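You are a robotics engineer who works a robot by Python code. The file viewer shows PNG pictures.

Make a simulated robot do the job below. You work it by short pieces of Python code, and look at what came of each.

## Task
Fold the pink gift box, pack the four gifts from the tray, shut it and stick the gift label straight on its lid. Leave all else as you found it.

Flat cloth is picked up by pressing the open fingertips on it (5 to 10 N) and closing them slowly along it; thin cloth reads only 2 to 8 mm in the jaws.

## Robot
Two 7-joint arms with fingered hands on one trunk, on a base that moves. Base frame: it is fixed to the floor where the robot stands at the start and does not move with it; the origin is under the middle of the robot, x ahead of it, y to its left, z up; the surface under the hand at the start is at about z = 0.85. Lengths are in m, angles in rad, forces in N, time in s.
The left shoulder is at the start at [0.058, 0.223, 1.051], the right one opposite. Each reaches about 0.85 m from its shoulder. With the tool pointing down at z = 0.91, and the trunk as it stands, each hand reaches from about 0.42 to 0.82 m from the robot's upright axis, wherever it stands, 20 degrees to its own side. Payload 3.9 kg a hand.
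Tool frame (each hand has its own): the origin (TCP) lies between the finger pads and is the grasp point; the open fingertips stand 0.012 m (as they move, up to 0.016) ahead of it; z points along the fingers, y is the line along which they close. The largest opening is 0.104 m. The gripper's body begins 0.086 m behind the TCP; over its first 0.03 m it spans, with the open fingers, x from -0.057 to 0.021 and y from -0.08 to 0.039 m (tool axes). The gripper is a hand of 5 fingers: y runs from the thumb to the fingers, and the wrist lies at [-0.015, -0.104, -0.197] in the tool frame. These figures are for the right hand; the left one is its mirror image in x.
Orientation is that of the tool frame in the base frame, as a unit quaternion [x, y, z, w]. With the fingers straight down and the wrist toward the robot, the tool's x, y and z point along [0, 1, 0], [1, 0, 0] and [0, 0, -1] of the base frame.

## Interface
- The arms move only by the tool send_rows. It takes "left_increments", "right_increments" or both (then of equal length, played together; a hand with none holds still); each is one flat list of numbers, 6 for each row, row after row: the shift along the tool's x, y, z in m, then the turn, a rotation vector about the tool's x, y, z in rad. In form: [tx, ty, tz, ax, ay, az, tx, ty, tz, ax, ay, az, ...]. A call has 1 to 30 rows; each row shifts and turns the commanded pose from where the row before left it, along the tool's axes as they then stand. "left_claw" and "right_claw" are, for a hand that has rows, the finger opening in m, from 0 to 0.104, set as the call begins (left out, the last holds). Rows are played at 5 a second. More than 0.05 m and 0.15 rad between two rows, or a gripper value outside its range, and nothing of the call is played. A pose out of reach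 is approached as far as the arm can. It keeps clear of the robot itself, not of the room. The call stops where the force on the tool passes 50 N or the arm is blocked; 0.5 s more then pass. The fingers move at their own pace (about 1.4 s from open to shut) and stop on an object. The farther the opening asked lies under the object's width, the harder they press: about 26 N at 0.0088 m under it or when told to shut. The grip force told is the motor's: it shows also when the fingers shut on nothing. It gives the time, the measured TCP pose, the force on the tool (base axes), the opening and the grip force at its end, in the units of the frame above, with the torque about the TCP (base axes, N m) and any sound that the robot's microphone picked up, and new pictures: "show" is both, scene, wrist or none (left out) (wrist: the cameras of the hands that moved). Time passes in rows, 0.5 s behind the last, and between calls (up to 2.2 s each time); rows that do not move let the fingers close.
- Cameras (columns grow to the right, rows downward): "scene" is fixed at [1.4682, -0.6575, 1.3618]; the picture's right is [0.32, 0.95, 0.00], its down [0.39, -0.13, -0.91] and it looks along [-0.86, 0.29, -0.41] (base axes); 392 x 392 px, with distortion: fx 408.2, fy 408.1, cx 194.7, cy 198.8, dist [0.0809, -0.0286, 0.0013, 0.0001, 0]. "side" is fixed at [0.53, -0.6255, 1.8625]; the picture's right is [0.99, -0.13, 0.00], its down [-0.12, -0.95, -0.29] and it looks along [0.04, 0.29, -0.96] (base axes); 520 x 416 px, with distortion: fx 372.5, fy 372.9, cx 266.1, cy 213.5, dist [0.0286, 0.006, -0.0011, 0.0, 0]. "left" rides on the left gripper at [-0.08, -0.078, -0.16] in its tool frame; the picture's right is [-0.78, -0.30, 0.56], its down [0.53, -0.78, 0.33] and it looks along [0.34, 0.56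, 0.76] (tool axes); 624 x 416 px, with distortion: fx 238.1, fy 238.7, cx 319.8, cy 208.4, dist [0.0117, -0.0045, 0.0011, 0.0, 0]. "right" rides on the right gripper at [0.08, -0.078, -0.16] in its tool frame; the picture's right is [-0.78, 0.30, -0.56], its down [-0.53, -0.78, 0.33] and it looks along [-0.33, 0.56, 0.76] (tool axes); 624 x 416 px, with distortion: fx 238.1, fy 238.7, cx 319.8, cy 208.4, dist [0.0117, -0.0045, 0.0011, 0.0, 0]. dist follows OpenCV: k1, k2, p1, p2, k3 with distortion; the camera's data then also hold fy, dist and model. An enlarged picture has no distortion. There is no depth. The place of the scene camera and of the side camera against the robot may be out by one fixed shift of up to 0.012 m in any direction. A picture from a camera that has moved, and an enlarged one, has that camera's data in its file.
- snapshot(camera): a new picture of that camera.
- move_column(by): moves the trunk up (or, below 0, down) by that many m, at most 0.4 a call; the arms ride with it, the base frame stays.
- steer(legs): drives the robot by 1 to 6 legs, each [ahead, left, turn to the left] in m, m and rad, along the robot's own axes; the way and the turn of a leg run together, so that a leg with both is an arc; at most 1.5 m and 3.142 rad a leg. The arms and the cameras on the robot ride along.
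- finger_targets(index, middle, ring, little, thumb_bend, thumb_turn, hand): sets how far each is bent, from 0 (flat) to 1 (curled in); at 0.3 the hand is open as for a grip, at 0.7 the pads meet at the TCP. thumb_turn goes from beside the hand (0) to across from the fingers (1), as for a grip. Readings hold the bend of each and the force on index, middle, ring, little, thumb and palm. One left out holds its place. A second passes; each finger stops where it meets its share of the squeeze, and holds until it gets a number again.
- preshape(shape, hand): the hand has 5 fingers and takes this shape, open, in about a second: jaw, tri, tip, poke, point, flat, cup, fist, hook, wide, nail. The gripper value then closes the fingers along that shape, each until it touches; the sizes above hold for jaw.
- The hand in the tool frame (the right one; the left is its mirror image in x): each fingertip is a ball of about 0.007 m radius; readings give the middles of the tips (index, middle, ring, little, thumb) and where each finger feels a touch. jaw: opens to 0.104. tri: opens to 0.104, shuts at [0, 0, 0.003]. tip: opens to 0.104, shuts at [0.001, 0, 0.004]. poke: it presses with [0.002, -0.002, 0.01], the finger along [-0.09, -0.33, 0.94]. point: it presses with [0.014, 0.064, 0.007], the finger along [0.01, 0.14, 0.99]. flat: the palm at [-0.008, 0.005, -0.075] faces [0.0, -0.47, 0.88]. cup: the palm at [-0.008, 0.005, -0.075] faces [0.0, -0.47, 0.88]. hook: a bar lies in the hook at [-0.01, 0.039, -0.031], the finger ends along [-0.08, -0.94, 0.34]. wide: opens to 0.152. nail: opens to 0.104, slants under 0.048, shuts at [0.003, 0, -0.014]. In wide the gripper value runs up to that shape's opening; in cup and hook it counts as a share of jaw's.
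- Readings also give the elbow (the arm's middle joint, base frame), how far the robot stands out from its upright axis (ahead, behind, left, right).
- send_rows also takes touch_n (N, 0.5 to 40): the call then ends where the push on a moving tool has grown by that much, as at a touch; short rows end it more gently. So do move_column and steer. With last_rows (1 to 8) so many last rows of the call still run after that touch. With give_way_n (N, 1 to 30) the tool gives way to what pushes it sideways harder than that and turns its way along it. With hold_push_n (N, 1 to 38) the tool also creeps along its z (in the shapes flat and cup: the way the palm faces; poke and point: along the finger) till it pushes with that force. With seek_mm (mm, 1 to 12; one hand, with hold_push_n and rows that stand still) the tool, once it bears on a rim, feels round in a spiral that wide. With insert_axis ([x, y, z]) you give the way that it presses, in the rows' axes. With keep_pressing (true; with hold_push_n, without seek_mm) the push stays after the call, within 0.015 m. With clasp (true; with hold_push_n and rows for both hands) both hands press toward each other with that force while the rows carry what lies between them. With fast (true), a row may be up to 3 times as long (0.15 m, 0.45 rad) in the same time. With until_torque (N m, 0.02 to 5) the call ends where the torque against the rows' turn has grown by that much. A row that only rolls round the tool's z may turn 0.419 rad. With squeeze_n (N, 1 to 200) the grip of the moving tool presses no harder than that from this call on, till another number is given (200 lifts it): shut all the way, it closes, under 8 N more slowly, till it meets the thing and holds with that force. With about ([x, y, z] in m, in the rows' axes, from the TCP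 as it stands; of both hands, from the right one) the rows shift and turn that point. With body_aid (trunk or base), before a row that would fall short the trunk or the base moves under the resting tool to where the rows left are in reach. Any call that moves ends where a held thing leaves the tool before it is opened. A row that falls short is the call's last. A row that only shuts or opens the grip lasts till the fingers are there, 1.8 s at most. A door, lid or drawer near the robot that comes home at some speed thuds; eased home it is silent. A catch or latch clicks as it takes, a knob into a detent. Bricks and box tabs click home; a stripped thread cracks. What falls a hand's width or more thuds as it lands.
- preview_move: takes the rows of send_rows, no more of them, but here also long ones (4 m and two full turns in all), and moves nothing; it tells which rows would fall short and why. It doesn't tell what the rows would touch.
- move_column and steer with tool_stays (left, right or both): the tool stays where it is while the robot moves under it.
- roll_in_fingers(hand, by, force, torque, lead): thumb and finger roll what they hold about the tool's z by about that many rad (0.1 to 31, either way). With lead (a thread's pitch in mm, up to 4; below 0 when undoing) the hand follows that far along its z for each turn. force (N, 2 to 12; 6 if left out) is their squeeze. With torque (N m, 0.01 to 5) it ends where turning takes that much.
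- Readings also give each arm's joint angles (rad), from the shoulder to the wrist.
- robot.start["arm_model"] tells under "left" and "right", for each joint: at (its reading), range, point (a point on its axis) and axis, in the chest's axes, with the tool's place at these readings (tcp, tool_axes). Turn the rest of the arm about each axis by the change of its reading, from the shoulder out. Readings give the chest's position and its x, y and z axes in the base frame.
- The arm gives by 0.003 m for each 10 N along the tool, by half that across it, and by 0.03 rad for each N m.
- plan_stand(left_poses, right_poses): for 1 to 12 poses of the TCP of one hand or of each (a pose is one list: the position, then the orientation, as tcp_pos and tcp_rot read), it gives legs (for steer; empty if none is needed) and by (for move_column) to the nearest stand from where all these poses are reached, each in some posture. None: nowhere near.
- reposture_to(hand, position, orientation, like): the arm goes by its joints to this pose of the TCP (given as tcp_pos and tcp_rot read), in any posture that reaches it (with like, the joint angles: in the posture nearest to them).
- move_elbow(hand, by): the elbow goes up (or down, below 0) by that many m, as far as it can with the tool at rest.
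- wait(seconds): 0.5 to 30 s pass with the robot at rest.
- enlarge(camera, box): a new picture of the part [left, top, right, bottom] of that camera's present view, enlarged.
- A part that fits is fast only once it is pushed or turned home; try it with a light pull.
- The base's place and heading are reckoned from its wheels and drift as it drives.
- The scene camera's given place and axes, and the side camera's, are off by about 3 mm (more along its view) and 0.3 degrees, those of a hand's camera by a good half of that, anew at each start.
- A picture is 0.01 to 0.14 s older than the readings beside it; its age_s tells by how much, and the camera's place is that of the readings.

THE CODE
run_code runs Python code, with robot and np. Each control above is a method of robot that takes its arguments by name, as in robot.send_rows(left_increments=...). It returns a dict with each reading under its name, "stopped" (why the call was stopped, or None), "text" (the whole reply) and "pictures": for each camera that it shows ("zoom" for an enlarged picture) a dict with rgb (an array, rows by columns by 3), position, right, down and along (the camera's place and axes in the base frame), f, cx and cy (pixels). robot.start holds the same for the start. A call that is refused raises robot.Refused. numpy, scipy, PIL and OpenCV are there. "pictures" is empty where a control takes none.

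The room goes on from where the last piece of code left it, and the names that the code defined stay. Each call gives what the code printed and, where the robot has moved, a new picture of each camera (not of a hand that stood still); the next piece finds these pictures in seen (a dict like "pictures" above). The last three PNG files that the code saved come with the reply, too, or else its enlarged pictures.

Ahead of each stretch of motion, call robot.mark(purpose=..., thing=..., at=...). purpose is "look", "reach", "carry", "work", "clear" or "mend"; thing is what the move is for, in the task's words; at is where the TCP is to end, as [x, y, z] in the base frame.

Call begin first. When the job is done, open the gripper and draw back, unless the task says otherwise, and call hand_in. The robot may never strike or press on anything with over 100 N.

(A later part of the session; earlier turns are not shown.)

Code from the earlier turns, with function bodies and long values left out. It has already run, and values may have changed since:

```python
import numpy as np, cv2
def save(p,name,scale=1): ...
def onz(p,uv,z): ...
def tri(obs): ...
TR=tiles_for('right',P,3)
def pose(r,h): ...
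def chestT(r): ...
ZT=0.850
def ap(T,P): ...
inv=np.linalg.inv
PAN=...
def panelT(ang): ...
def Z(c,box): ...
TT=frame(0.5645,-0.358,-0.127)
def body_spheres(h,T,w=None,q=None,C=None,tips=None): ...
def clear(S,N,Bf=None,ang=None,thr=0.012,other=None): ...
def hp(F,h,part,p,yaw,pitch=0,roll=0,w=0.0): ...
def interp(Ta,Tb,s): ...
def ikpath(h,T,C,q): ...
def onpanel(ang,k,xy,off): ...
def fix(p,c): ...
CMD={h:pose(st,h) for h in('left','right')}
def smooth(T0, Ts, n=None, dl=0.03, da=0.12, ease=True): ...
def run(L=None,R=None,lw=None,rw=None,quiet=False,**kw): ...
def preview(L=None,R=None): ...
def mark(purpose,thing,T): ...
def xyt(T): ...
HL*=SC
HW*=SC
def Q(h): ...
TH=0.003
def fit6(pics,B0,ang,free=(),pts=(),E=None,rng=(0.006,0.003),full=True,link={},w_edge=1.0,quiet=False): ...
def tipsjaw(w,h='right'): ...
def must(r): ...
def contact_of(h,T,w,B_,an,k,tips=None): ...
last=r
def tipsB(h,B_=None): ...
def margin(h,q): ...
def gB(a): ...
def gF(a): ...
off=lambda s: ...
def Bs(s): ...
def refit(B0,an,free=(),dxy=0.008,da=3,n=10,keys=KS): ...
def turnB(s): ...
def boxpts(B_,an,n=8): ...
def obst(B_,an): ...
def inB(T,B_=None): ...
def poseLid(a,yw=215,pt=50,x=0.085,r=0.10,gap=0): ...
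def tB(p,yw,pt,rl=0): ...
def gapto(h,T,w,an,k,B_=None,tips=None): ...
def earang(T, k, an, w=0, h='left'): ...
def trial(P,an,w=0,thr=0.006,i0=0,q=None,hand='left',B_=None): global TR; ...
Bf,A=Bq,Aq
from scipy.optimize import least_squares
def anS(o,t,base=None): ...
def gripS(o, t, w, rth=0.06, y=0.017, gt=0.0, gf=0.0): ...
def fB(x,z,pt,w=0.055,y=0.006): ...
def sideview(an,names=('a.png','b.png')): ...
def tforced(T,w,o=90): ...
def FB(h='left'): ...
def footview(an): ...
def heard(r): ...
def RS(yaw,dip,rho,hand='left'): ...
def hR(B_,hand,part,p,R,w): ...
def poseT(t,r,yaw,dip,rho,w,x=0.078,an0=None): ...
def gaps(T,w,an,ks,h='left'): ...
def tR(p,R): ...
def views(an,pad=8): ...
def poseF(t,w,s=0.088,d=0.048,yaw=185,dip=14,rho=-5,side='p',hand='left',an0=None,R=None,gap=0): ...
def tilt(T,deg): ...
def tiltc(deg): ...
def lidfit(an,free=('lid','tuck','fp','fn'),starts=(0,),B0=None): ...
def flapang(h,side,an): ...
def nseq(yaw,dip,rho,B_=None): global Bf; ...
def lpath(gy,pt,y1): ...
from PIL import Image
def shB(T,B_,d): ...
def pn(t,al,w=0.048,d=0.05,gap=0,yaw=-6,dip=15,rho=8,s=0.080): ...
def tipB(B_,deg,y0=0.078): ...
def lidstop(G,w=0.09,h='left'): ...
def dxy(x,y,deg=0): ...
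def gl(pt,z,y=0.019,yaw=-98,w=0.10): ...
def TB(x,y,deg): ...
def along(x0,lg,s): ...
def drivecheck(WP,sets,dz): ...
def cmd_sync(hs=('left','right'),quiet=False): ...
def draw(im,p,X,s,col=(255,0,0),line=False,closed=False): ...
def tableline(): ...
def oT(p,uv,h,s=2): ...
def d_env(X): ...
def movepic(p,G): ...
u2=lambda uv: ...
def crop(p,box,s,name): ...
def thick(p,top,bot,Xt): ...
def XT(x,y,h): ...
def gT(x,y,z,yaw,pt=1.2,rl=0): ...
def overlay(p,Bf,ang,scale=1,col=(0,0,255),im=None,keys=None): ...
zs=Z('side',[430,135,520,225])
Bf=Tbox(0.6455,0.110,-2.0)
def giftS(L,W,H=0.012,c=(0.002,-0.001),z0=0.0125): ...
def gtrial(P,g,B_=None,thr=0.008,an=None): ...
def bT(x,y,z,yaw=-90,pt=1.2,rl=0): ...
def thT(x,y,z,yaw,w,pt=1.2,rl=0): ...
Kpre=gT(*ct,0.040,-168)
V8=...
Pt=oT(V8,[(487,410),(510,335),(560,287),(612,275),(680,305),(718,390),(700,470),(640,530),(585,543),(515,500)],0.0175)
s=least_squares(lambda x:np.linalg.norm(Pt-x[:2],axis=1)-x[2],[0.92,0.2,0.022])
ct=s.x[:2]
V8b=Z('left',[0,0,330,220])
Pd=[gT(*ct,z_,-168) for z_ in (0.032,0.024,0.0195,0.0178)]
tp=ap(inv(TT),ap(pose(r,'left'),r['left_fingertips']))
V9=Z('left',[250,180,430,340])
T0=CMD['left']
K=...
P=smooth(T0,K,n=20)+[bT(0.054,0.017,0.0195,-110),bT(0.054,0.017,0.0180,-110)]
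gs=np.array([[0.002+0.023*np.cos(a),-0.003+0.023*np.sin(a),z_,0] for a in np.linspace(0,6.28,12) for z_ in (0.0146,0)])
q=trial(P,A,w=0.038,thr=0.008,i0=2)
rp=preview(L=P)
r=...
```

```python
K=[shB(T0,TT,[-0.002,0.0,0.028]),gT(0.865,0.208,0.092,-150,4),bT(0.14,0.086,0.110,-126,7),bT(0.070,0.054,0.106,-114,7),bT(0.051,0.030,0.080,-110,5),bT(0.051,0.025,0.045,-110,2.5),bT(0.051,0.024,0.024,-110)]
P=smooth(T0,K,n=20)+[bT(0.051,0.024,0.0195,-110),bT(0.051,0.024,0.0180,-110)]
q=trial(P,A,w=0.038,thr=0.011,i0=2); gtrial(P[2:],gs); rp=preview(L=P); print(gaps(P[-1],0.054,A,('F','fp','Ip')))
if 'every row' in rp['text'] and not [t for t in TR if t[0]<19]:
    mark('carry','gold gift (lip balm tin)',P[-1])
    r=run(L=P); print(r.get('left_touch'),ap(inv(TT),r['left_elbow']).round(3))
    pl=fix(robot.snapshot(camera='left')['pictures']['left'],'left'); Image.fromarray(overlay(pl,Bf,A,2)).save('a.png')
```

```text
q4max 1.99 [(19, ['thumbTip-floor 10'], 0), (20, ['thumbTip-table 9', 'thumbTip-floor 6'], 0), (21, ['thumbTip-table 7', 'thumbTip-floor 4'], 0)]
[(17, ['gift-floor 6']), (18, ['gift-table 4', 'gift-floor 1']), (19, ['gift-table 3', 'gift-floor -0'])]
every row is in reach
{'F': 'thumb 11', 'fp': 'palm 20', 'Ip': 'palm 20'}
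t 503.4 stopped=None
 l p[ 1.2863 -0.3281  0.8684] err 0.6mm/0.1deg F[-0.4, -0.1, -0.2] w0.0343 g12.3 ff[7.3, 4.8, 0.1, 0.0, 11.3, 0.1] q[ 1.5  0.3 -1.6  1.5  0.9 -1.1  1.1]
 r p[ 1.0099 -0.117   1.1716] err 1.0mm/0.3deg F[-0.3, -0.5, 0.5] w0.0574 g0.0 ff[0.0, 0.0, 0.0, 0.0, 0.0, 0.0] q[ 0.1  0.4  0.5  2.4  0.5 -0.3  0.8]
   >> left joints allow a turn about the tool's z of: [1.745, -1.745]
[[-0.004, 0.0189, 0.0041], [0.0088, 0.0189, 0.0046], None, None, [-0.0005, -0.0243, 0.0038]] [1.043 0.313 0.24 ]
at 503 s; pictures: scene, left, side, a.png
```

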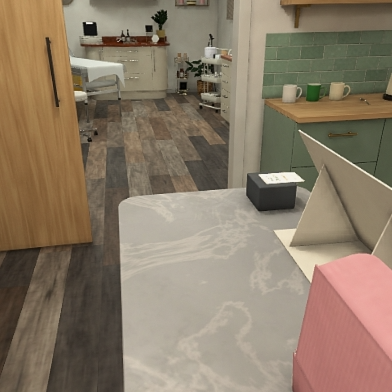

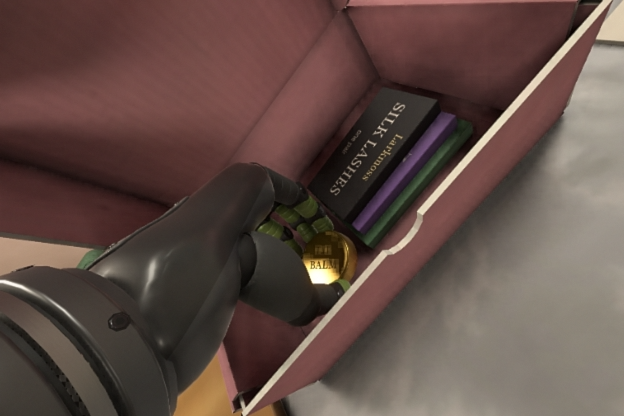

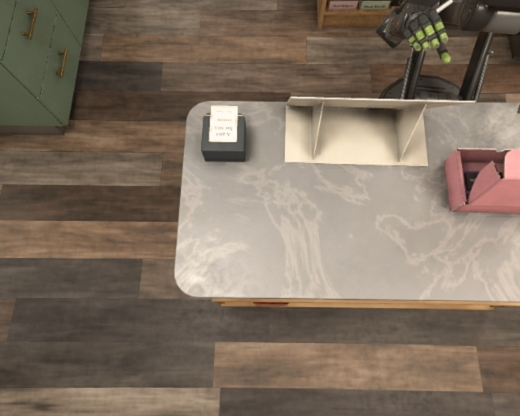

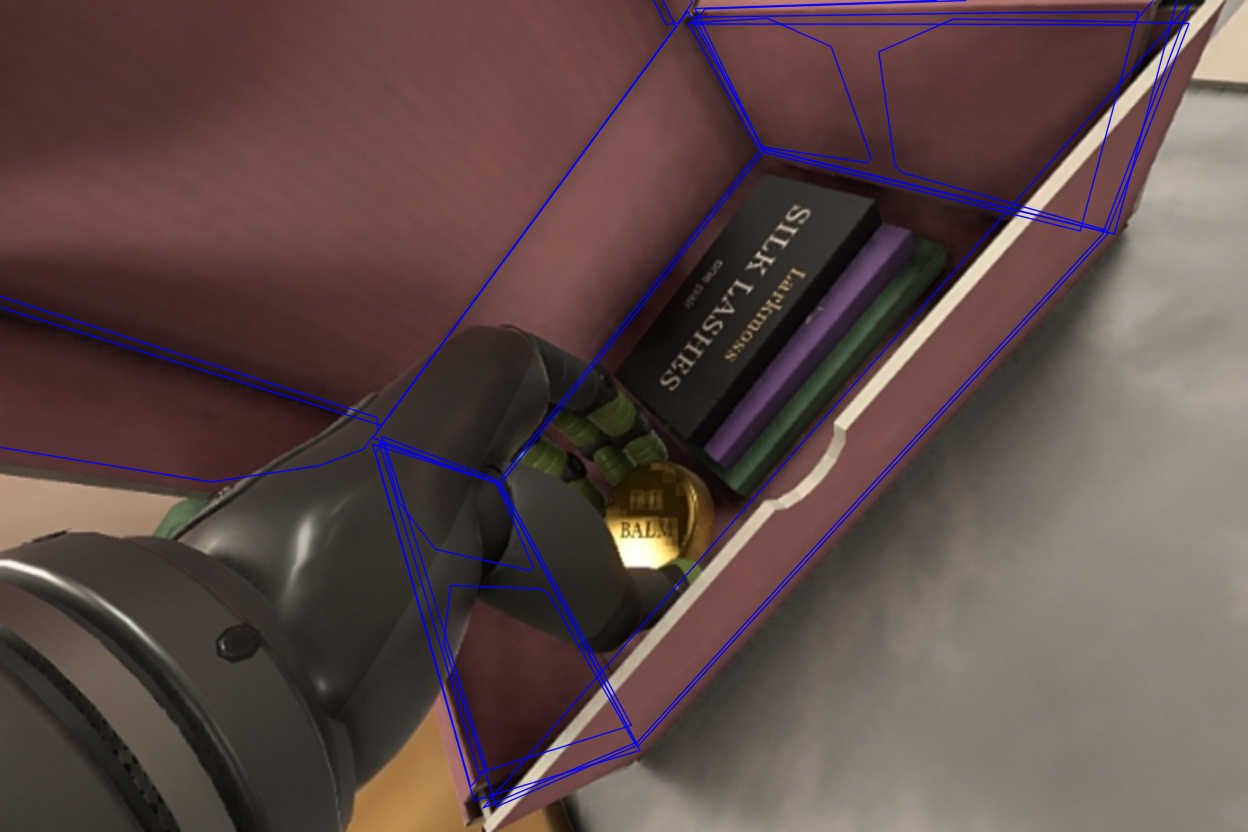

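```python
W1=Z('left',[330,170,480,290]); W2=Z('left',[0,150,210,290]); W3=Z('left',[474,0,624,100]); W4=Z('left',[170,316,320,416])
im=Image.new('RGB',(1248,828))
for i,w in enumerate((W1,W2,W3,W4)): im.paste(Image.fromarray(w['rgb']),(624*(i%2),414*(i//2)))
im.save('a.png'); print([w['rgb'].shape for w in (W1,W2,W3,W4)])
save(V8b,'b.png',2)
print(TH,HL,HW,{k:(PAN[k][0],np.round(PAN[k][1],4).tolist(),np.round(PAN[k][2],3).tolist()) for k in('F','B','lid','tuck','fp','Op','Sp','Ip')})
```

```text
[(414, 624, 3), (414, 624, 3), (414, 624, 3), (414, 624, 3)]
0.003 0.11615 0.077265 {'F': ('floor', [0.0, 0.0773], [1, 0]), 'B': ('floor', [0.0, -0.0773], [-1, 0]), 'lid': ('B', [0.0, -0.152], [-1, 0]), 'tuck': ('lid', [0.0, -0.303], [-1, 0]), 'fp': ('lid', [0.1076, 0.0], [0, -1]), 'Op': ('floor', [0.1187, 0.0], [0, -1]), 'Sp': ('Op', [0.1929, 0.0], [0, -1]), 'Ip': ('Sp', [0.2, 0.0], [0, -1])}
at 503 s; pictures: a.png, b.png
```

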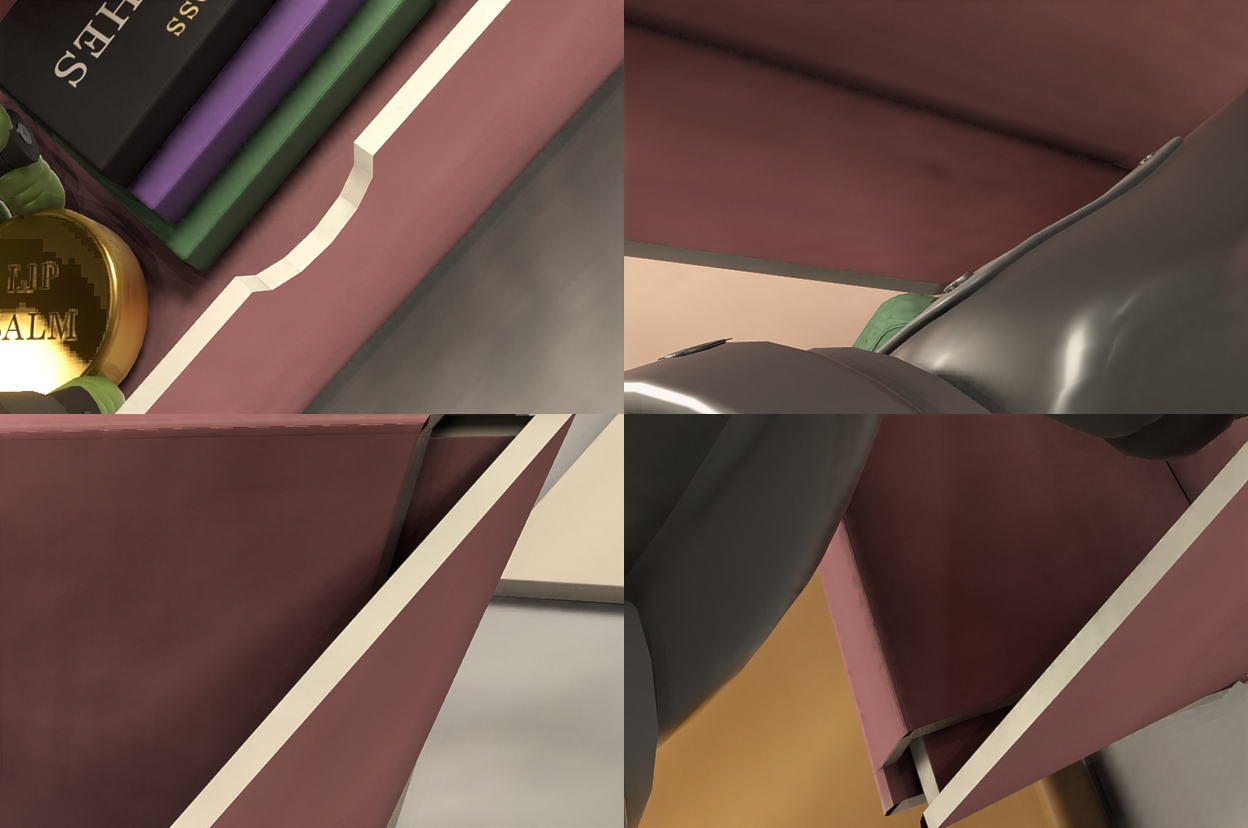

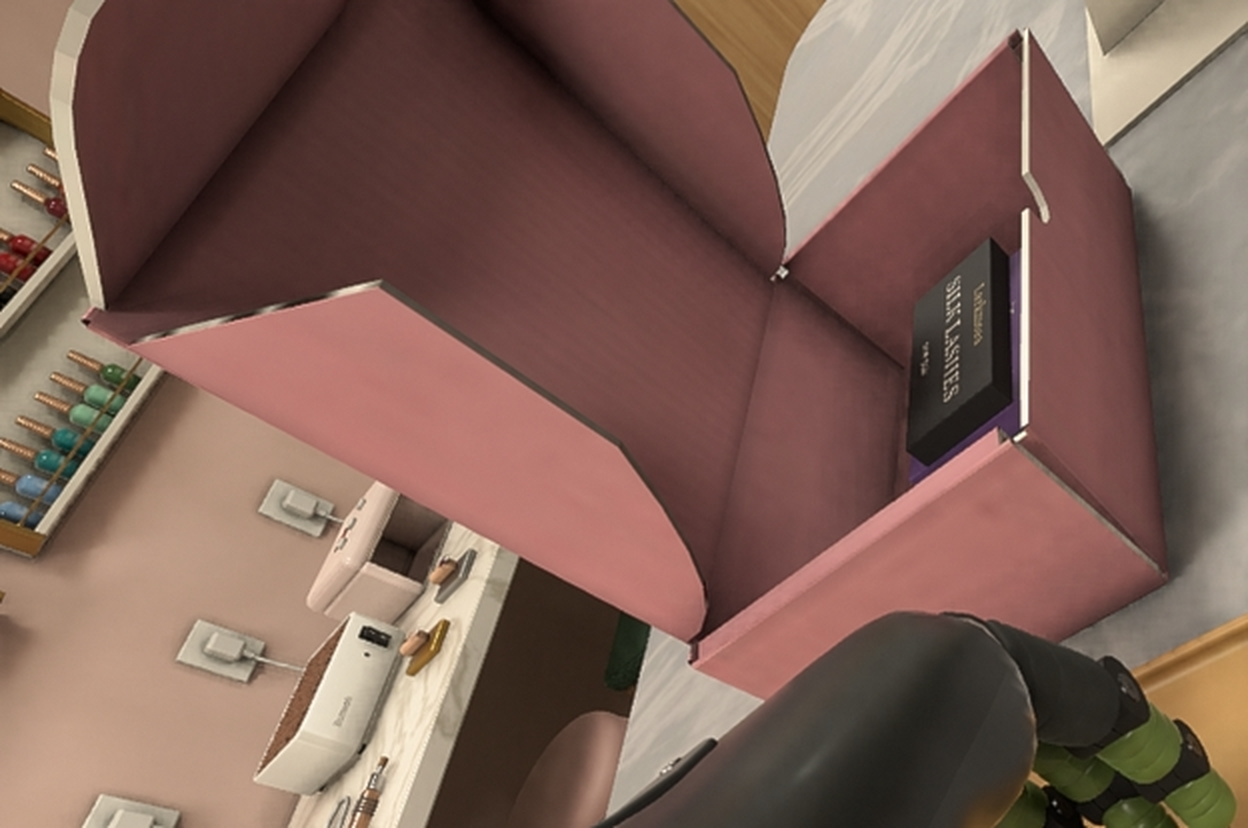

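```python
iB=inv(Bf)
def TB3(obs,nm):
    X_,res=tri(obs); print(nm,ap(iB,X_).round(4),res); return ap(iB,X_)
TB3([(W1,(354,143)),(V8b,u2((1022,174)))],'notch n inner'); TB3([(W1,(373,156)),(V8b,u2((1029,172)))],'notch n outer')
TB3([(W1,(236,277)),(V8b,u2((1022,210)))],'notch p inner'); TB3([(W1,(252,291)),(V8b,u2((1029,209)))],'notch p outer')
TB3([(W1,(325,255)),(V8b,u2((1048,216)))],'notch bottom outer')
TB3([(W4,(923-624,813-414)),(V8b,u2((1021,426)))],'F top p inner')
TB3([(W4,(905-624,738-414)),(V8b,u2((997,430)))],'Ip top front')
TB3([(W4,(888-624,814-414)),(V8b,u2((1010,442)))],'Op top front')
TB3([(W2,(940-624,294)),(V8b,u2((618,447)))],'fp corner3 outer?')
# fit with points
pts=[(V8b,'fp',(0.1717,-0.2737,-TH),u2((378,291))),(V8b,'fp',(0.1717,-0.2182,-TH),u2((618,447))),(V8b,'fp',(0.1076,-0.2969,-TH),u2((132,347))),(V8b,'fn',(-0.1717,-0.2182,0),u2((731,75))),(V8b,'lid',(0.1086,-0.303,-TH/2),u2((86,320))),
     (V8b,'tuck',(0.103,-0.3505,0),u2((77,88))),(V8b,'F',(0.116,0.152,0),u2((1021,426))),(V8b,'F',(-0.116,0.152,0),u2((1020,31))),(V8b,'floor',(0.1187,0.0785,-TH),u2((1167,577))),(V8b,'floor',(-0.1187,0.0785,-TH),u2((1132,192))),
     (W4,'F',(0.116,0.152,0),(923-624,813-414)),(V8b,'B',(-0.112,-0.152,0),u2((776,279))),(W2,'fp',(0.1717,-0.2182,-TH),(940-624,294))]
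print(np.round(PAN['F'][3],4).tolist())
Bq,Aq=fit6([],Bf,A,free=('lid','tuck','fp','fn','F','B'),pts=pts,full=False)
print((iB@Bq).round(4)[:2,3],np.rad2deg(xyt(iB@Bq)[2]))
Image.fromarray(overlay(V8b,Bq,Aq,2)).save('b.png'); Image.fromarray(overlay(pl,Bq,Aq,2)).save('a.png')
```

```text
notch n inner [-0.0109  0.0844  0.0772] [0.0003 0.0003]
notch n outer [-0.011   0.0867  0.0762] [0.0004 0.0004]
notch p inner [0.0111 0.0845 0.0772] [0.0003 0.0003]
notch p outer [0.0111 0.0867 0.0761] [0.0004 0.0004]
notch bottom outer [0.0019 0.0868 0.0668] [0.0005 0.0005]
F top p inner [0.1155 0.0846 0.0766] [0.0005 0.0005]
Ip top front [0.1132 0.0773 0.0783] [0.0007 0.0007]
Op top front [0.1202 0.0815 0.0773] [0.0007 0.0007]
fp corner3 outer? [ 0.1102 -0.0101  0.1368] [0.0007 0.0007]
[[-0.1162, 0.0773], [0.1162, 0.0773], [0.1162, 0.1505], [-0.1162, 0.1505]]
fit [ 1.2328 -0.3433  0.85  ] zyx [-8.3  0.   0. ] {'lid': 8.4, 'tuck': 68.7, 'fp': 87.3, 'fn': 95.8, 'F': 85.2, 'B': 86.5} n [] med 0.51 pts [ 0.  1.  1.  1.  1.  2.  2.  0.  2.  1.  1. 15.  1.  1.  1.  1.  2.  0.
  0.  1.  1.  3.  1.  0.  1.  0.]
[-0.0017  0.0011] 0.517814856634837
at 503 s; pictures: b.png, a.png
```

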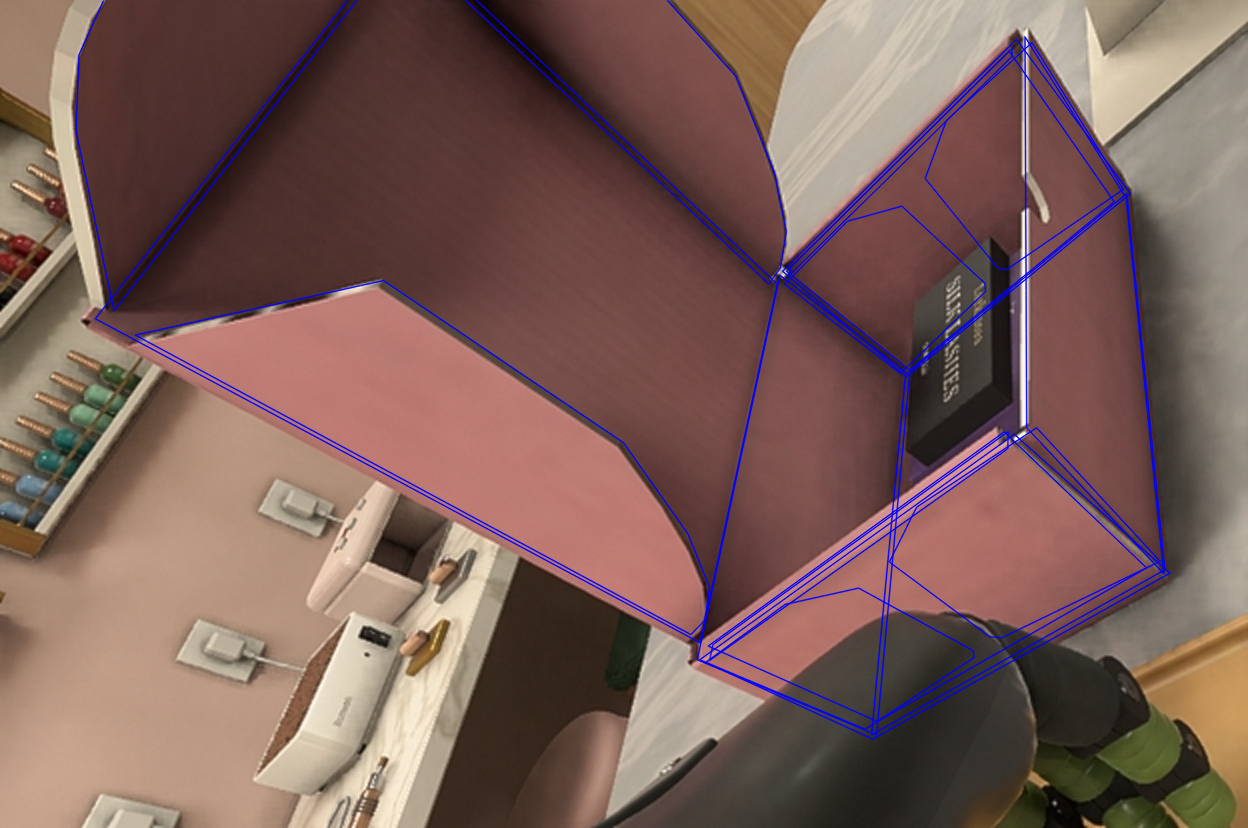

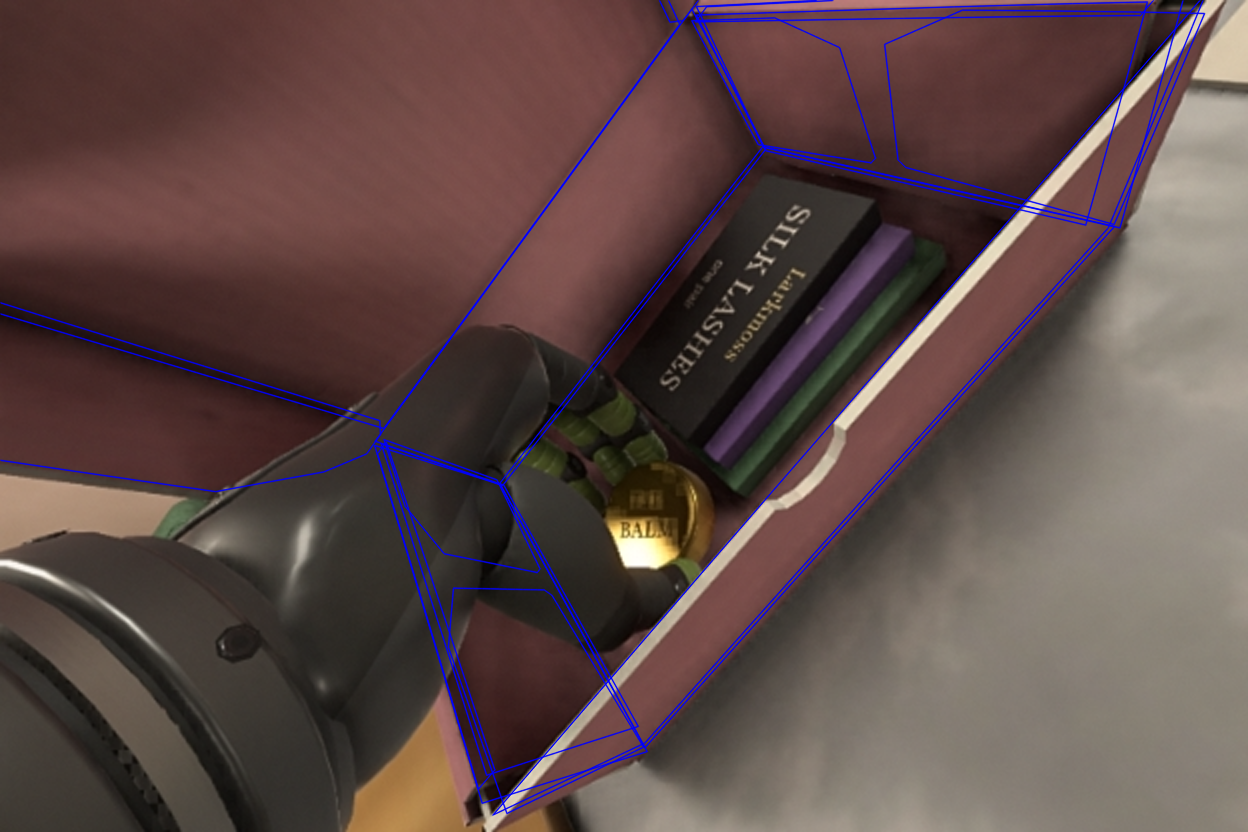

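```python
Bf=Bf@dxy(-0.0008,0.0012,0.3); A.update(lid=8.4,tuck=68,fp=88,fn=96,F=85,B=86.5)
def anL(th,tau=68): return dict(A,lid=th+90-A['B'],tuck=tau)
def poseL(th,s,pt,w,gap=0,x=0.0,yaw=-90,tau=68):
    an=anL(th,tau); T=hp(Bf,'left','middle',onpanel(an,'lid',(x+0.011,-0.152-s),-TH-0.007-gap),yaw,pt,0,w=w); return T,an
C=chestT(last); oth=body_spheres('right',pose(last,'right'),0.058,Q('right'),C)
for th,s,pt,w,tau in ((5,0.129,0,0.104,68),(15,0.128,0,0.104,68),(30,0.126,0,0.104,68),(45,0.124,0,0.104,68),(50,0.123,0,0.078,68),(56,0.1225,0,0.051,68),(57,0.1225,10,0.051,80),(58,0.123,27,0.051,100),(70,0.123,39,0.051,100),(76,0.121,25,0.051,96),(82,0.118,10,0.051,90),(90,0.116,-3,0.051,85)):
    T,an=poseL(th,s,pt,w,tau=tau); print(th,pt,gaps(T,w,an,('lid','tuck','F')),contact_of('left',T,w,Bf,an,'tuck'),'tuck tip',onpanel(an,'tuck',(0,-0.3697),-TH)[1:].round(4),inB(T)[0])
print(onpanel(anL(5),'lid',(0,-0.152),-TH/2))
```

```text
5 0 {'lid': 'index -4', 'tuck': 'index -4', 'F': 'thumbTip 130'} ('index', [-0.008, -0.301]) tuck tip [-0.0053  0.2475] [0.0, -0.0196, 0.2093]
15 0 {'lid': 'index -1', 'tuck': 'index -0', 'F': 'thumbTip 122'} ('index', [-0.008, -0.297]) tuck tip [0.0233 0.2316] [0.0, 0.0026, 0.2059]
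30 0 {'lid': 'middleTip -0', 'tuck': 'index 6', 'F': 'thumbTip 108'} ('index', [-0.008, -0.289]) tuck tip [0.0599 0.1991] [0.0, 0.0333, 0.1935]
45 0 {'lid': 'middleTip -0', 'tuck': 'index 12', 'F': 'thumbTip 94'} ('index', [-0.007, -0.283]) tuck tip [0.0869 0.1582] [0.0, 0.0593, 0.1738]
50 0 {'lid': 'middleTip 0', 'tuck': 'thumbTip 13', 'F': 'thumbTip 81'} ('thumbTip', [0.0, -0.366]) tuck tip [0.0934 0.1432] [0.0, 0.0534, 0.1657]
56 0 {'lid': 'middleTip -0', 'tuck': 'thumbTip 6', 'F': 'thumbTip 70'} ('thumbTip', [0.0, -0.338]) tuck tip [0.0995 0.1245] [0.0, 0.048, 0.1556]
57 10 {'lid': 'middleTip 0', 'tuck': 'thumbTip 5', 'F': 'thumbTip 57'} ('thumbTip', [0.0, -0.341]) tuck tip [0.0914 0.1106] [0.0, 0.0495, 0.1482]
58 27 {'lid': 'middleTip -0', 'tuck': 'thumbTip 6', 'F': 'thumbTip 37'} ('thumbTip', [0.0, -0.348]) tuck tip [0.0726 0.0948] [0.0, 0.0492, 0.1371]
70 39 {'lid': 'middleTip 0', 'tuck': 'thumbTip 6', 'F': 'thumbTip 2'} ('thumbTip', [0.0, -0.348]) tuck tip [0.0731 0.0623] [0.0, 0.059, 0.1085]
76 25 {'lid': 'middleTip -0', 'tuck': 'thumbTip 16', 'F': 'thumbTip 7'} ('thumbTip', [0.0, -0.332]) tuck tip [0.0755 0.0468] [0.0, 0.0651, 0.1033]
82 10 {'lid': 'middleTip -0', 'tuck': 'thumbTip 21', 'F': 'thumbTip 14'} ('thumbTip', [0.0, -0.313]) tuck tip [0.0785 0.0313] [0.0, 0.067, 0.0991]
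90 -3 {'lid': 'middleTip -0', 'tuck': 'thumbTip 25', 'F': 'thumbTip 13'} ('thumbTip', [0.0, -0.292]) tuck tip [0.0765 0.0098] [0.0, 0.0669, 0.0903]
[ 0.         -0.0818282   0.07609561]
at 503 s; pictures: none, as the robot has not moved
```

```python
from scipy.optimize import brentq
wc=0.049
def ptfor(th,tau,s=0.123,w=None):
    w=wc if w is None else w
    def f(pt):
        T,an=poseL(th,s,pt,w,tau=tau); X=ap(inv(Bf@panelT(an)['tuck']),ap(T,tipsjaw(w,'left')[4])); return -X[2]-TH-0.008
    pt=brentq(f,-25,70); T,an=poseL(th,s,pt,w,tau=tau); X=ap(T,tipsjaw(w,'left')[4])
    return pt,round(float(-0.303-ap(inv(Bf@panelT(an)['tuck']),X)[1]),4),ap(inv(Bf),X).round(4).tolist(),onpanel(an,'tuck',(0,-0.3697),-TH)[1:].round(4).tolist()
for th,tau in ((55,68),(57,85),(57,101),(62,101),(68,101),(70,100)): print(th,tau,ptfor(th,tau))
cmd_sync(('left',),quiet=True); T0=CMD['left']
Top=bT(0.002,0.004,0.283,-91,-4)
K=[bT(0.051,0.025,0.045,-110,2),bT(0.048,0.036,0.090,-107,6),bT(0.036,0.072,0.150,-102,8),bT(0.022,0.078,0.225,-97,4),bT(0.010,0.052,0.276,-93,0),Top]
PA=[T0]+smooth(T0,K,n=19)
q=trial(PA,A,w=0.056,thr=0.011,i0=1); print(q.round(2))
S0=poseL(5,0.130,-8,0.104,gap=0.005)[0]
PB=smooth(Top,[shB(S0,Bf,[0,-0.003,0.055]),shB(S0,Bf,[0,-0.003,0.02]),S0],n=8)
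q=trial(PB,A,w=lambda i:min(0.104,0.056+0.0148*i),thr=0.008,q=q); print(q.round(2))
seq1=[poseL(th,s,pt,0.104) for th,s,pt in ((5,0.130,-8),(13,0.129,-6.5),(21,0.128,-5),(29,0.127,-3.5),(37,0.1255,-2),(45,0.124,-1))]
for T,an in seq1: q,e,_=ikpath('left',T,C,q); print(round(e*1000),q.round(1),clear(*body_spheres('left',T,0.104,q,C),Bf,an,0.006,oth))
rp=preview(L=PA+PB)
```

```text
55 68 (4.065057208167945, 0.0369, [0.0, 0.078, 0.1506], [0.0986, 0.1276])
57 85 (18.4150803548735, 0.0416, [0.0, 0.0779, 0.1314], [0.0871, 0.1067])
57 101 (32.25213404596683, 0.0481, [0.0, 0.0716, 0.1173], [0.0712, 0.0971])
62 101 (37.25213404596664, 0.0481, [0.0, 0.0746, 0.1038], [0.0724, 0.0836])
68 101 (43.252134045966784, 0.0481, [0.0, 0.0767, 0.0873], [0.0724, 0.0675])
70 100 (44.31584916884143, 0.0476, [0.0, 0.0777, 0.0825], [0.0731, 0.0623])
q4max 1.72 [(2, ['palm-fp 10'], 0), (3, ['thumb-F 11'], 0), (4, ['thumbTip-F 8'], 0), (5, ['thumbTip-F 9'], 0)]
[ 2.04 -0.12 -1.52  0.81  1.36 -1.53  1.  ]
q4max 0.67 [(6, ['index-lid 6', 'index-tuck 6'], 0), (7, ['index-lid 3', 'index-tuck 4'], 0)]
[ 1.91 -0.19 -1.5   0.62  1.3  -1.48  0.91]
0 [ 1.9 -0.2 -1.5  0.7  1.3 -1.5  0.9] ['index-lid -2', 'index-tuck -0']
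0 [ 1.9 -0.1 -1.5  0.9  1.3 -1.5  1.1] ['middleTip-lid 0', 'index-tuck 2']
0 [ 1.9 -0.  -1.5  1.   1.3 -1.5  1.2] ['middleTip-lid -0', 'index-tuck 4']
0 [ 1.9 -0.  -1.6  1.2  1.2 -1.5  1.3] ['middleTip-lid 0']
0 [ 1.9  0.  -1.6  1.3  1.2 -1.5  1.4] ['middleTip-lid 0']
0 [ 1.9  0.  -1.6  1.4  1.2 -1.5  1.4] ['middleTip-lid -0']
every row is in reach
at 503 s; pictures: scene, side
```

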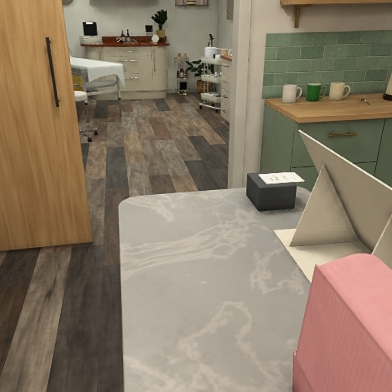

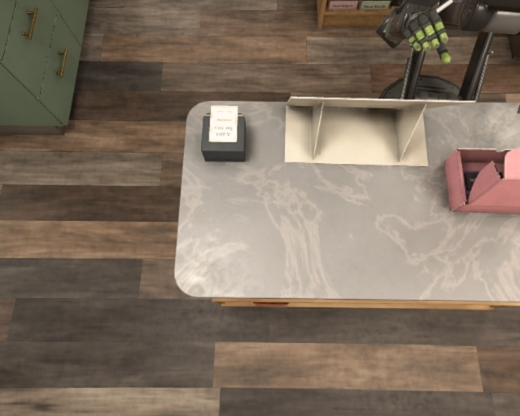

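```python
K[1]=bT(0.048,0.032,0.093,-107,6)
PA=[T0]+smooth(T0,K,n=19); q=trial(PA,A,w=0.056,thr=0.008,i0=1)
mark('reach','gift box lid',S0)
r=must(run(L=PA,lw=0.056))
VT=fix(robot.snapshot(camera='left')['pictures']['left'],'left'); Image.fromarray(overlay(VT,Bf,A,2)).save('a.png')
Bq,Aq=fit6([VT],Bf,A,free=('lid','tuck'),full=False,rng=(0.005,0.003)); print((inv(Bf)@Bq)[:2,3].round(4))
```

```text
q4max 1.72 []
t 509.0 stopped=None
 l p[ 1.2341 -0.3377  1.1328] err 1.6mm/0.4deg F[0.6, -0.2, -0.2] w0.0561 g0.0 ff[0.0, 0.1, 0.0, 0.1, 0.0, 0.0] q[ 2.  -0.1 -1.5  0.8  1.3 -1.6  1. ]
 r p[ 1.0099 -0.1166  1.1716] err 1.2mm/0.3deg F[0.1, -0.7, -0.3] w0.0574 g0.1 ff[0.1, 0.0, 0.0, 0.0, 0.0, 0.0] q[ 0.1  0.4  0.5  2.4  0.5 -0.3  0.8]
   >> left joints allow a turn about the tool's z of: [1.396, -0.349]
fit [ 1.2319 -0.3455  0.85  ] zyx [-8.5  0.   0. ] {'lid': 9.7, 'tuck': 69.1} n [50] med 0.13 pts 
[-0.0014 -0.0025]
at 509 s; pictures: scene, left, side, a.png
```

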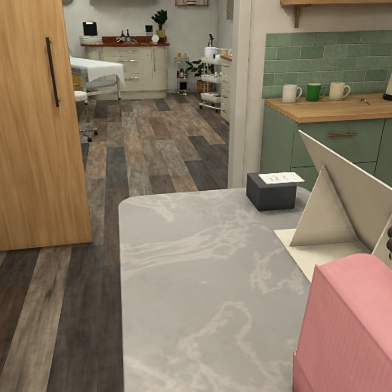

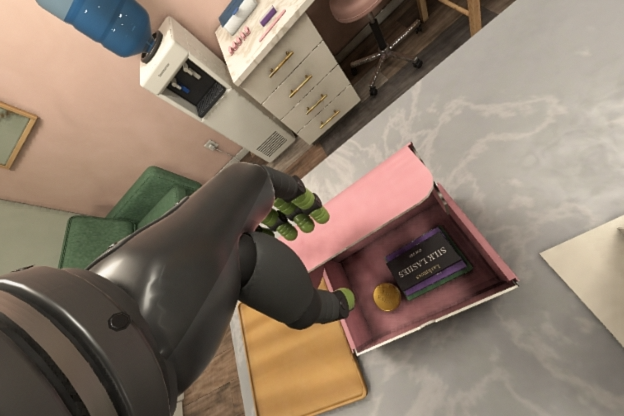

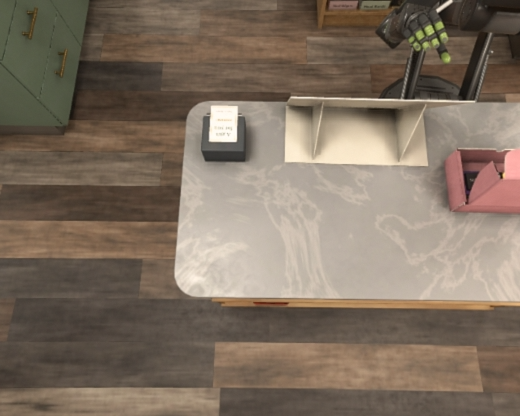

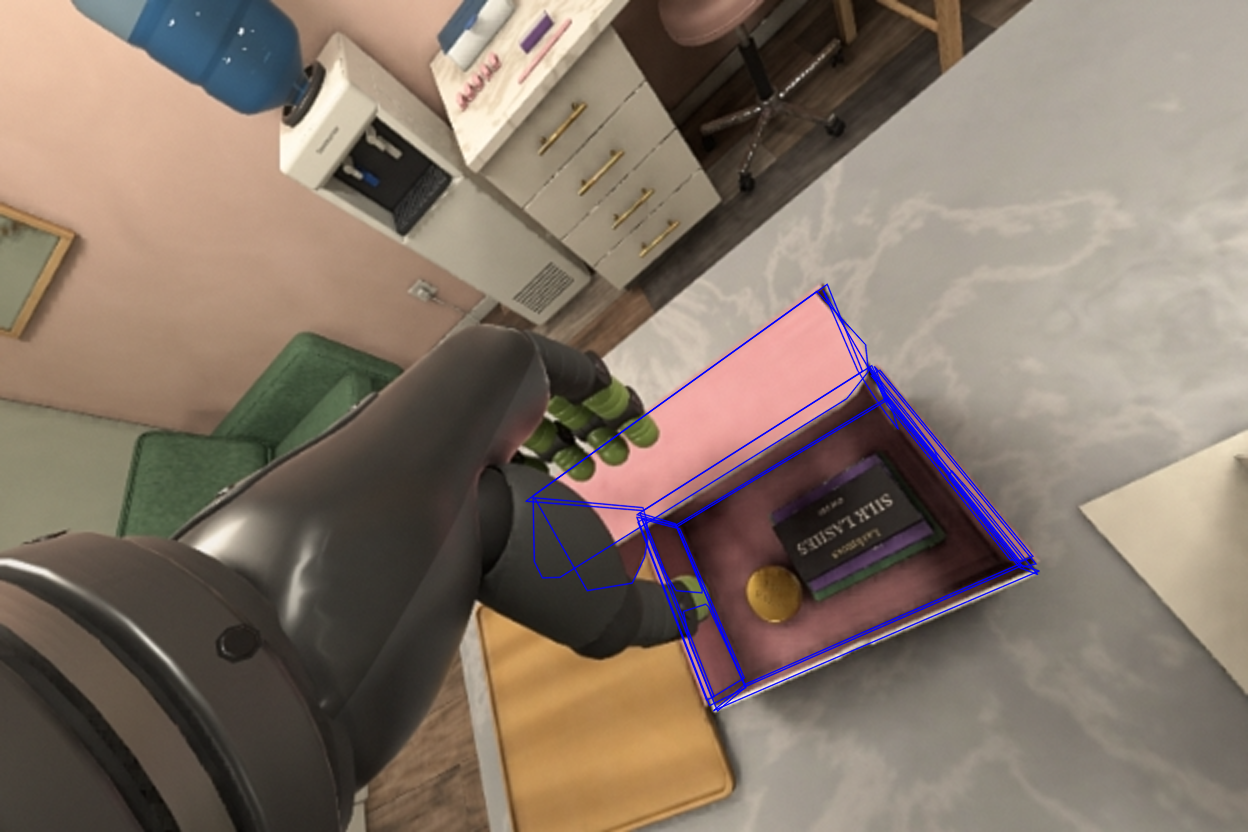

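```python
PB=smooth(CMD['left'],[shB(S0,Bf,[0,-0.003,0.055]),shB(S0,Bf,[0,-0.003,0.02]),S0],n=8)
mark('work','gift box lid',seq1[-1][0])
r=must(run(L=PB+[seq1[0][0],interp(seq1[0][0],seq1[1][0],0.6),interp(seq1[1][0],seq1[2][0],0.35),seq1[2][0]],lw=0.104)); print(r.get('left_touch'))
r=run(L=[t for t,_ in seq1[3:]],touch_n=6); print(r.get('left_touch'))
def look(th,tau=68,free=('lid','tuck')):
    pl=fix(robot.snapshot(camera='left')['pictures']['left'],'left'); zs=Z('side',[430,125,520,225]); an=anL(th,tau)
    Bq,Aq=fit6([pl],Bf,an,free=free,full=False,rng=(0.008,0.004,0.003)); d=inv(Bf)@Bq; print('box moved',d[:2,3].round(4),round(np.rad2deg(xyt(d)[2]),1),'theta',round(Aq['lid']+Aq['B']-90,1))
    Image.fromarray(overlay(pl,Bq,Aq,2)).save('a.png'); save(zs,'b.png',2); return Bq,Aq,pl
Bq,Aq,pl=look(45)
```

```text
t 511.8 stopped=None
 l p[ 1.2357 -0.3275  1.0566] err 1.5mm/0.3deg F[1.1, -0.3, 0.7] w0.0986 g0.1 ff[0.2, 0.7, 0.0, 0.0, 0.1, 0.1] q[ 1.9 -0.  -1.5  1.   1.3 -1.5  1.2]
 r p[ 1.0099 -0.1171  1.1714] err 1.1mm/0.3deg F[0.9, 0.3, 0.6] w0.0574 g0.0 ff[0.0, 0.1, 0.0, 0.0, 0.1, 0.0] q[ 0.1  0.4  0.5  2.4  0.5 -0.3  0.8]
   >> left joints allow a turn about the tool's z of: [1.571, -0.698]
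[None, [0.0104, 0.0542, 0.0061], None, None, None]
t 514.8 stopped=None
 l p[ 1.2427 -0.2844  1.0252] err 0.5mm/0.2deg F[-0.5, -0.8, 1.6] w0.0963 g0.0 ff[2.0, 0.0, 0.0, 0.0, 0.0, 0.1] q[ 1.9  0.  -1.6  1.4  1.2 -1.5  1.4]
 r p[ 1.0098 -0.1162  1.1718] err 1.4mm/0.3deg F[0.0, -0.3, 0.7] w0.0574 g0.1 ff[0.0, 0.0, 0.0, 0.0, 0.0, 0.0] q[ 0.1  0.4  0.5  2.4  0.5 -0.3  0.8]
   >> left joints allow a turn about the tool's z of: [2.094, -1.047]
[[-0.006, 0.0443, 0.01], None, None, None, None]
fit [ 1.2311 -0.3394  0.85  ] zyx [-8.8  0.  -0. ] {'lid': 55.6, 'tuck': 28.0} n [17] med 0.14 pts 
box moved [-0.0031  0.0035] -0.3 theta 52.1
at 515 s; pictures: scene, left, side, a.png, b.png
```

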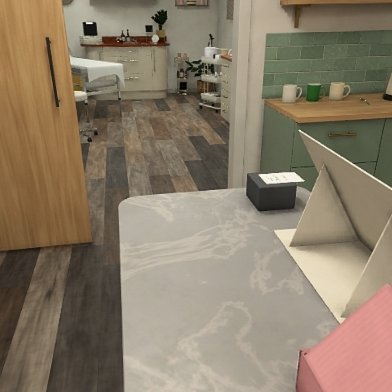

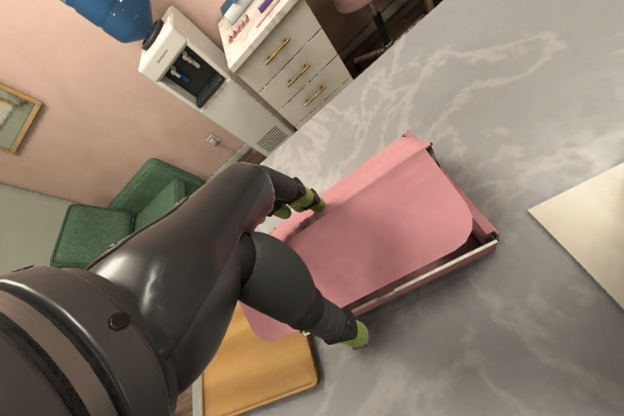

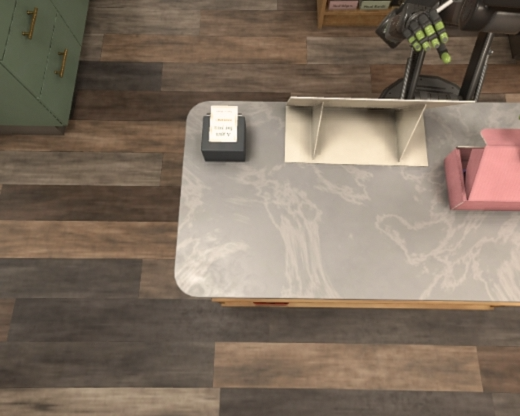

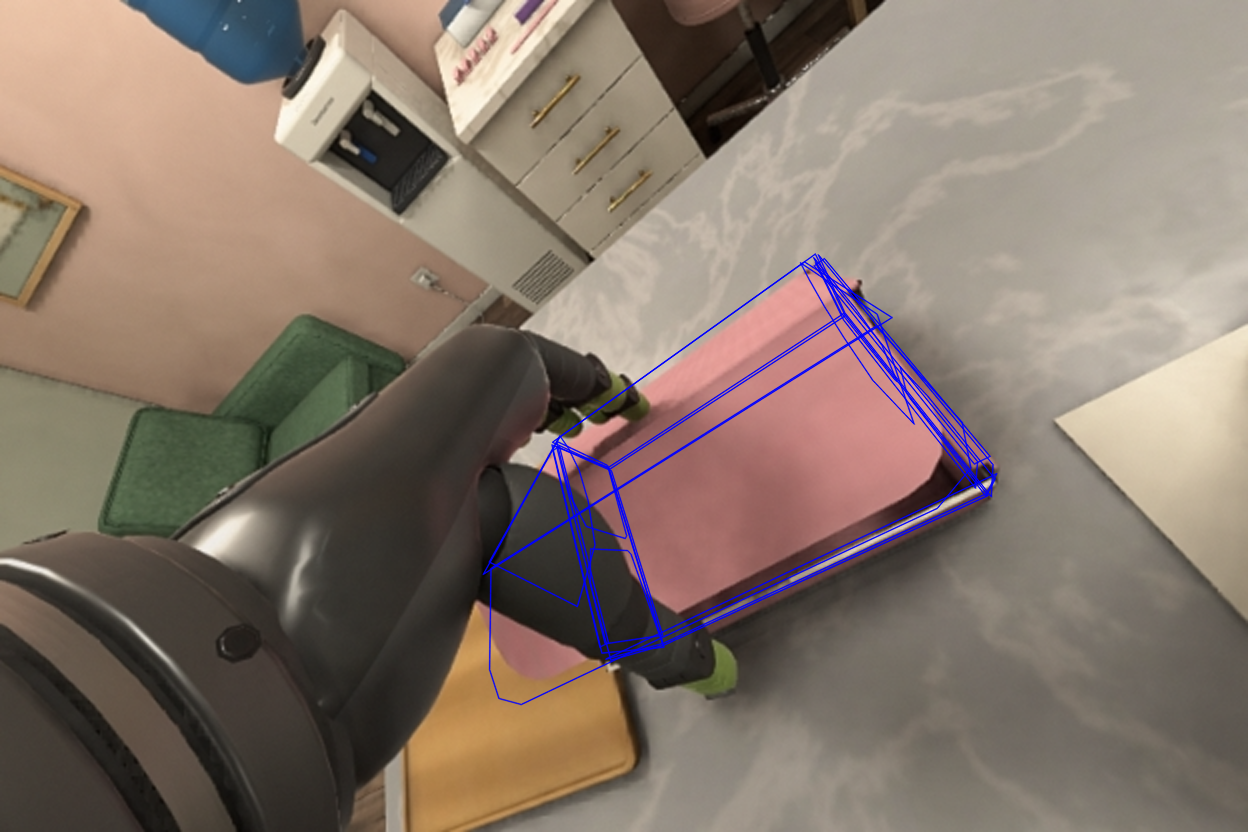

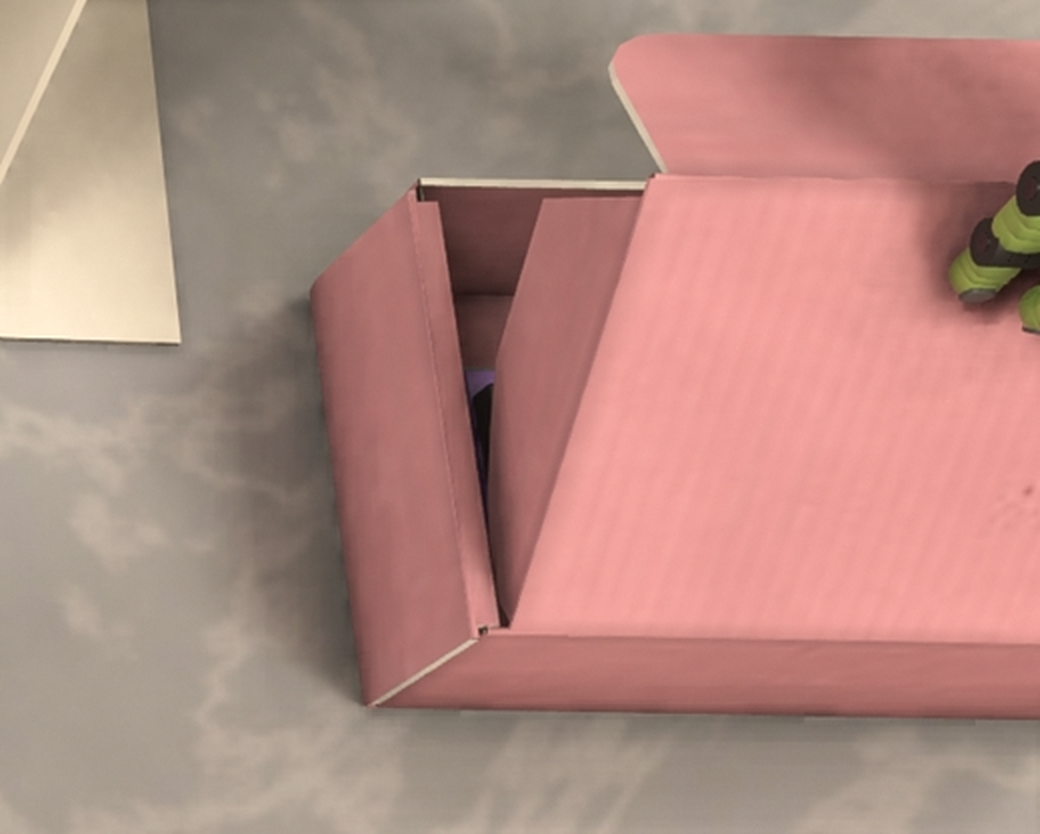

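```python
zs2=Z('side',[430,125,520,225]); iB=inv(Bf)
def oB(p,uv,h,s=2): return ap(iB,onz(p,(np.array(uv,float)+0.5)/s-0.5,ZT+h))[0].round(4)
print('F top n', oB(zs,(366,130),0.077),oB(zs2,(421,187),0.077)); print('back bottom n',oB(zs,(305,706),0.001),oB(zs2,(368,706),0.001)); print('hinge n',oB(zs,(462,651),0.077),oB(zs2,(508,628),0.077))
zl=Z('left',[380,110,520,270]); save(zl,'a.png',2)
print('left: F top n',oB(pl,(997,468),0.077),'p',oB(pl,(612,668),0.077),'hinge n',oB(pl,(806,270),0.078))
print(tipsB('left').round(4))
```

```text
F top n [-0.1165  0.0763  0.077 ] [-0.1174  0.081   0.077 ]
back bottom n [-0.1166 -0.0798  0.001 ] [-0.1169 -0.0753  0.001 ]
hinge n [-0.1087 -0.0869  0.077 ] [-0.1082 -0.0732  0.077 ]
left: F top n [-0.1201  0.0849  0.077 ] p [0.1086 0.0918 0.077 ] hinge n [-0.1096 -0.0678  0.078 ]
[[-0.0055  0.0116  0.1684]
 [ 0.011   0.0014  0.1704]
 [ 0.0288 -0.0009  0.1738]
 [ 0.0434  0.0023  0.1936]
 [-0.001   0.1186  0.1743]]
at 517 s; pictures: a.png
```

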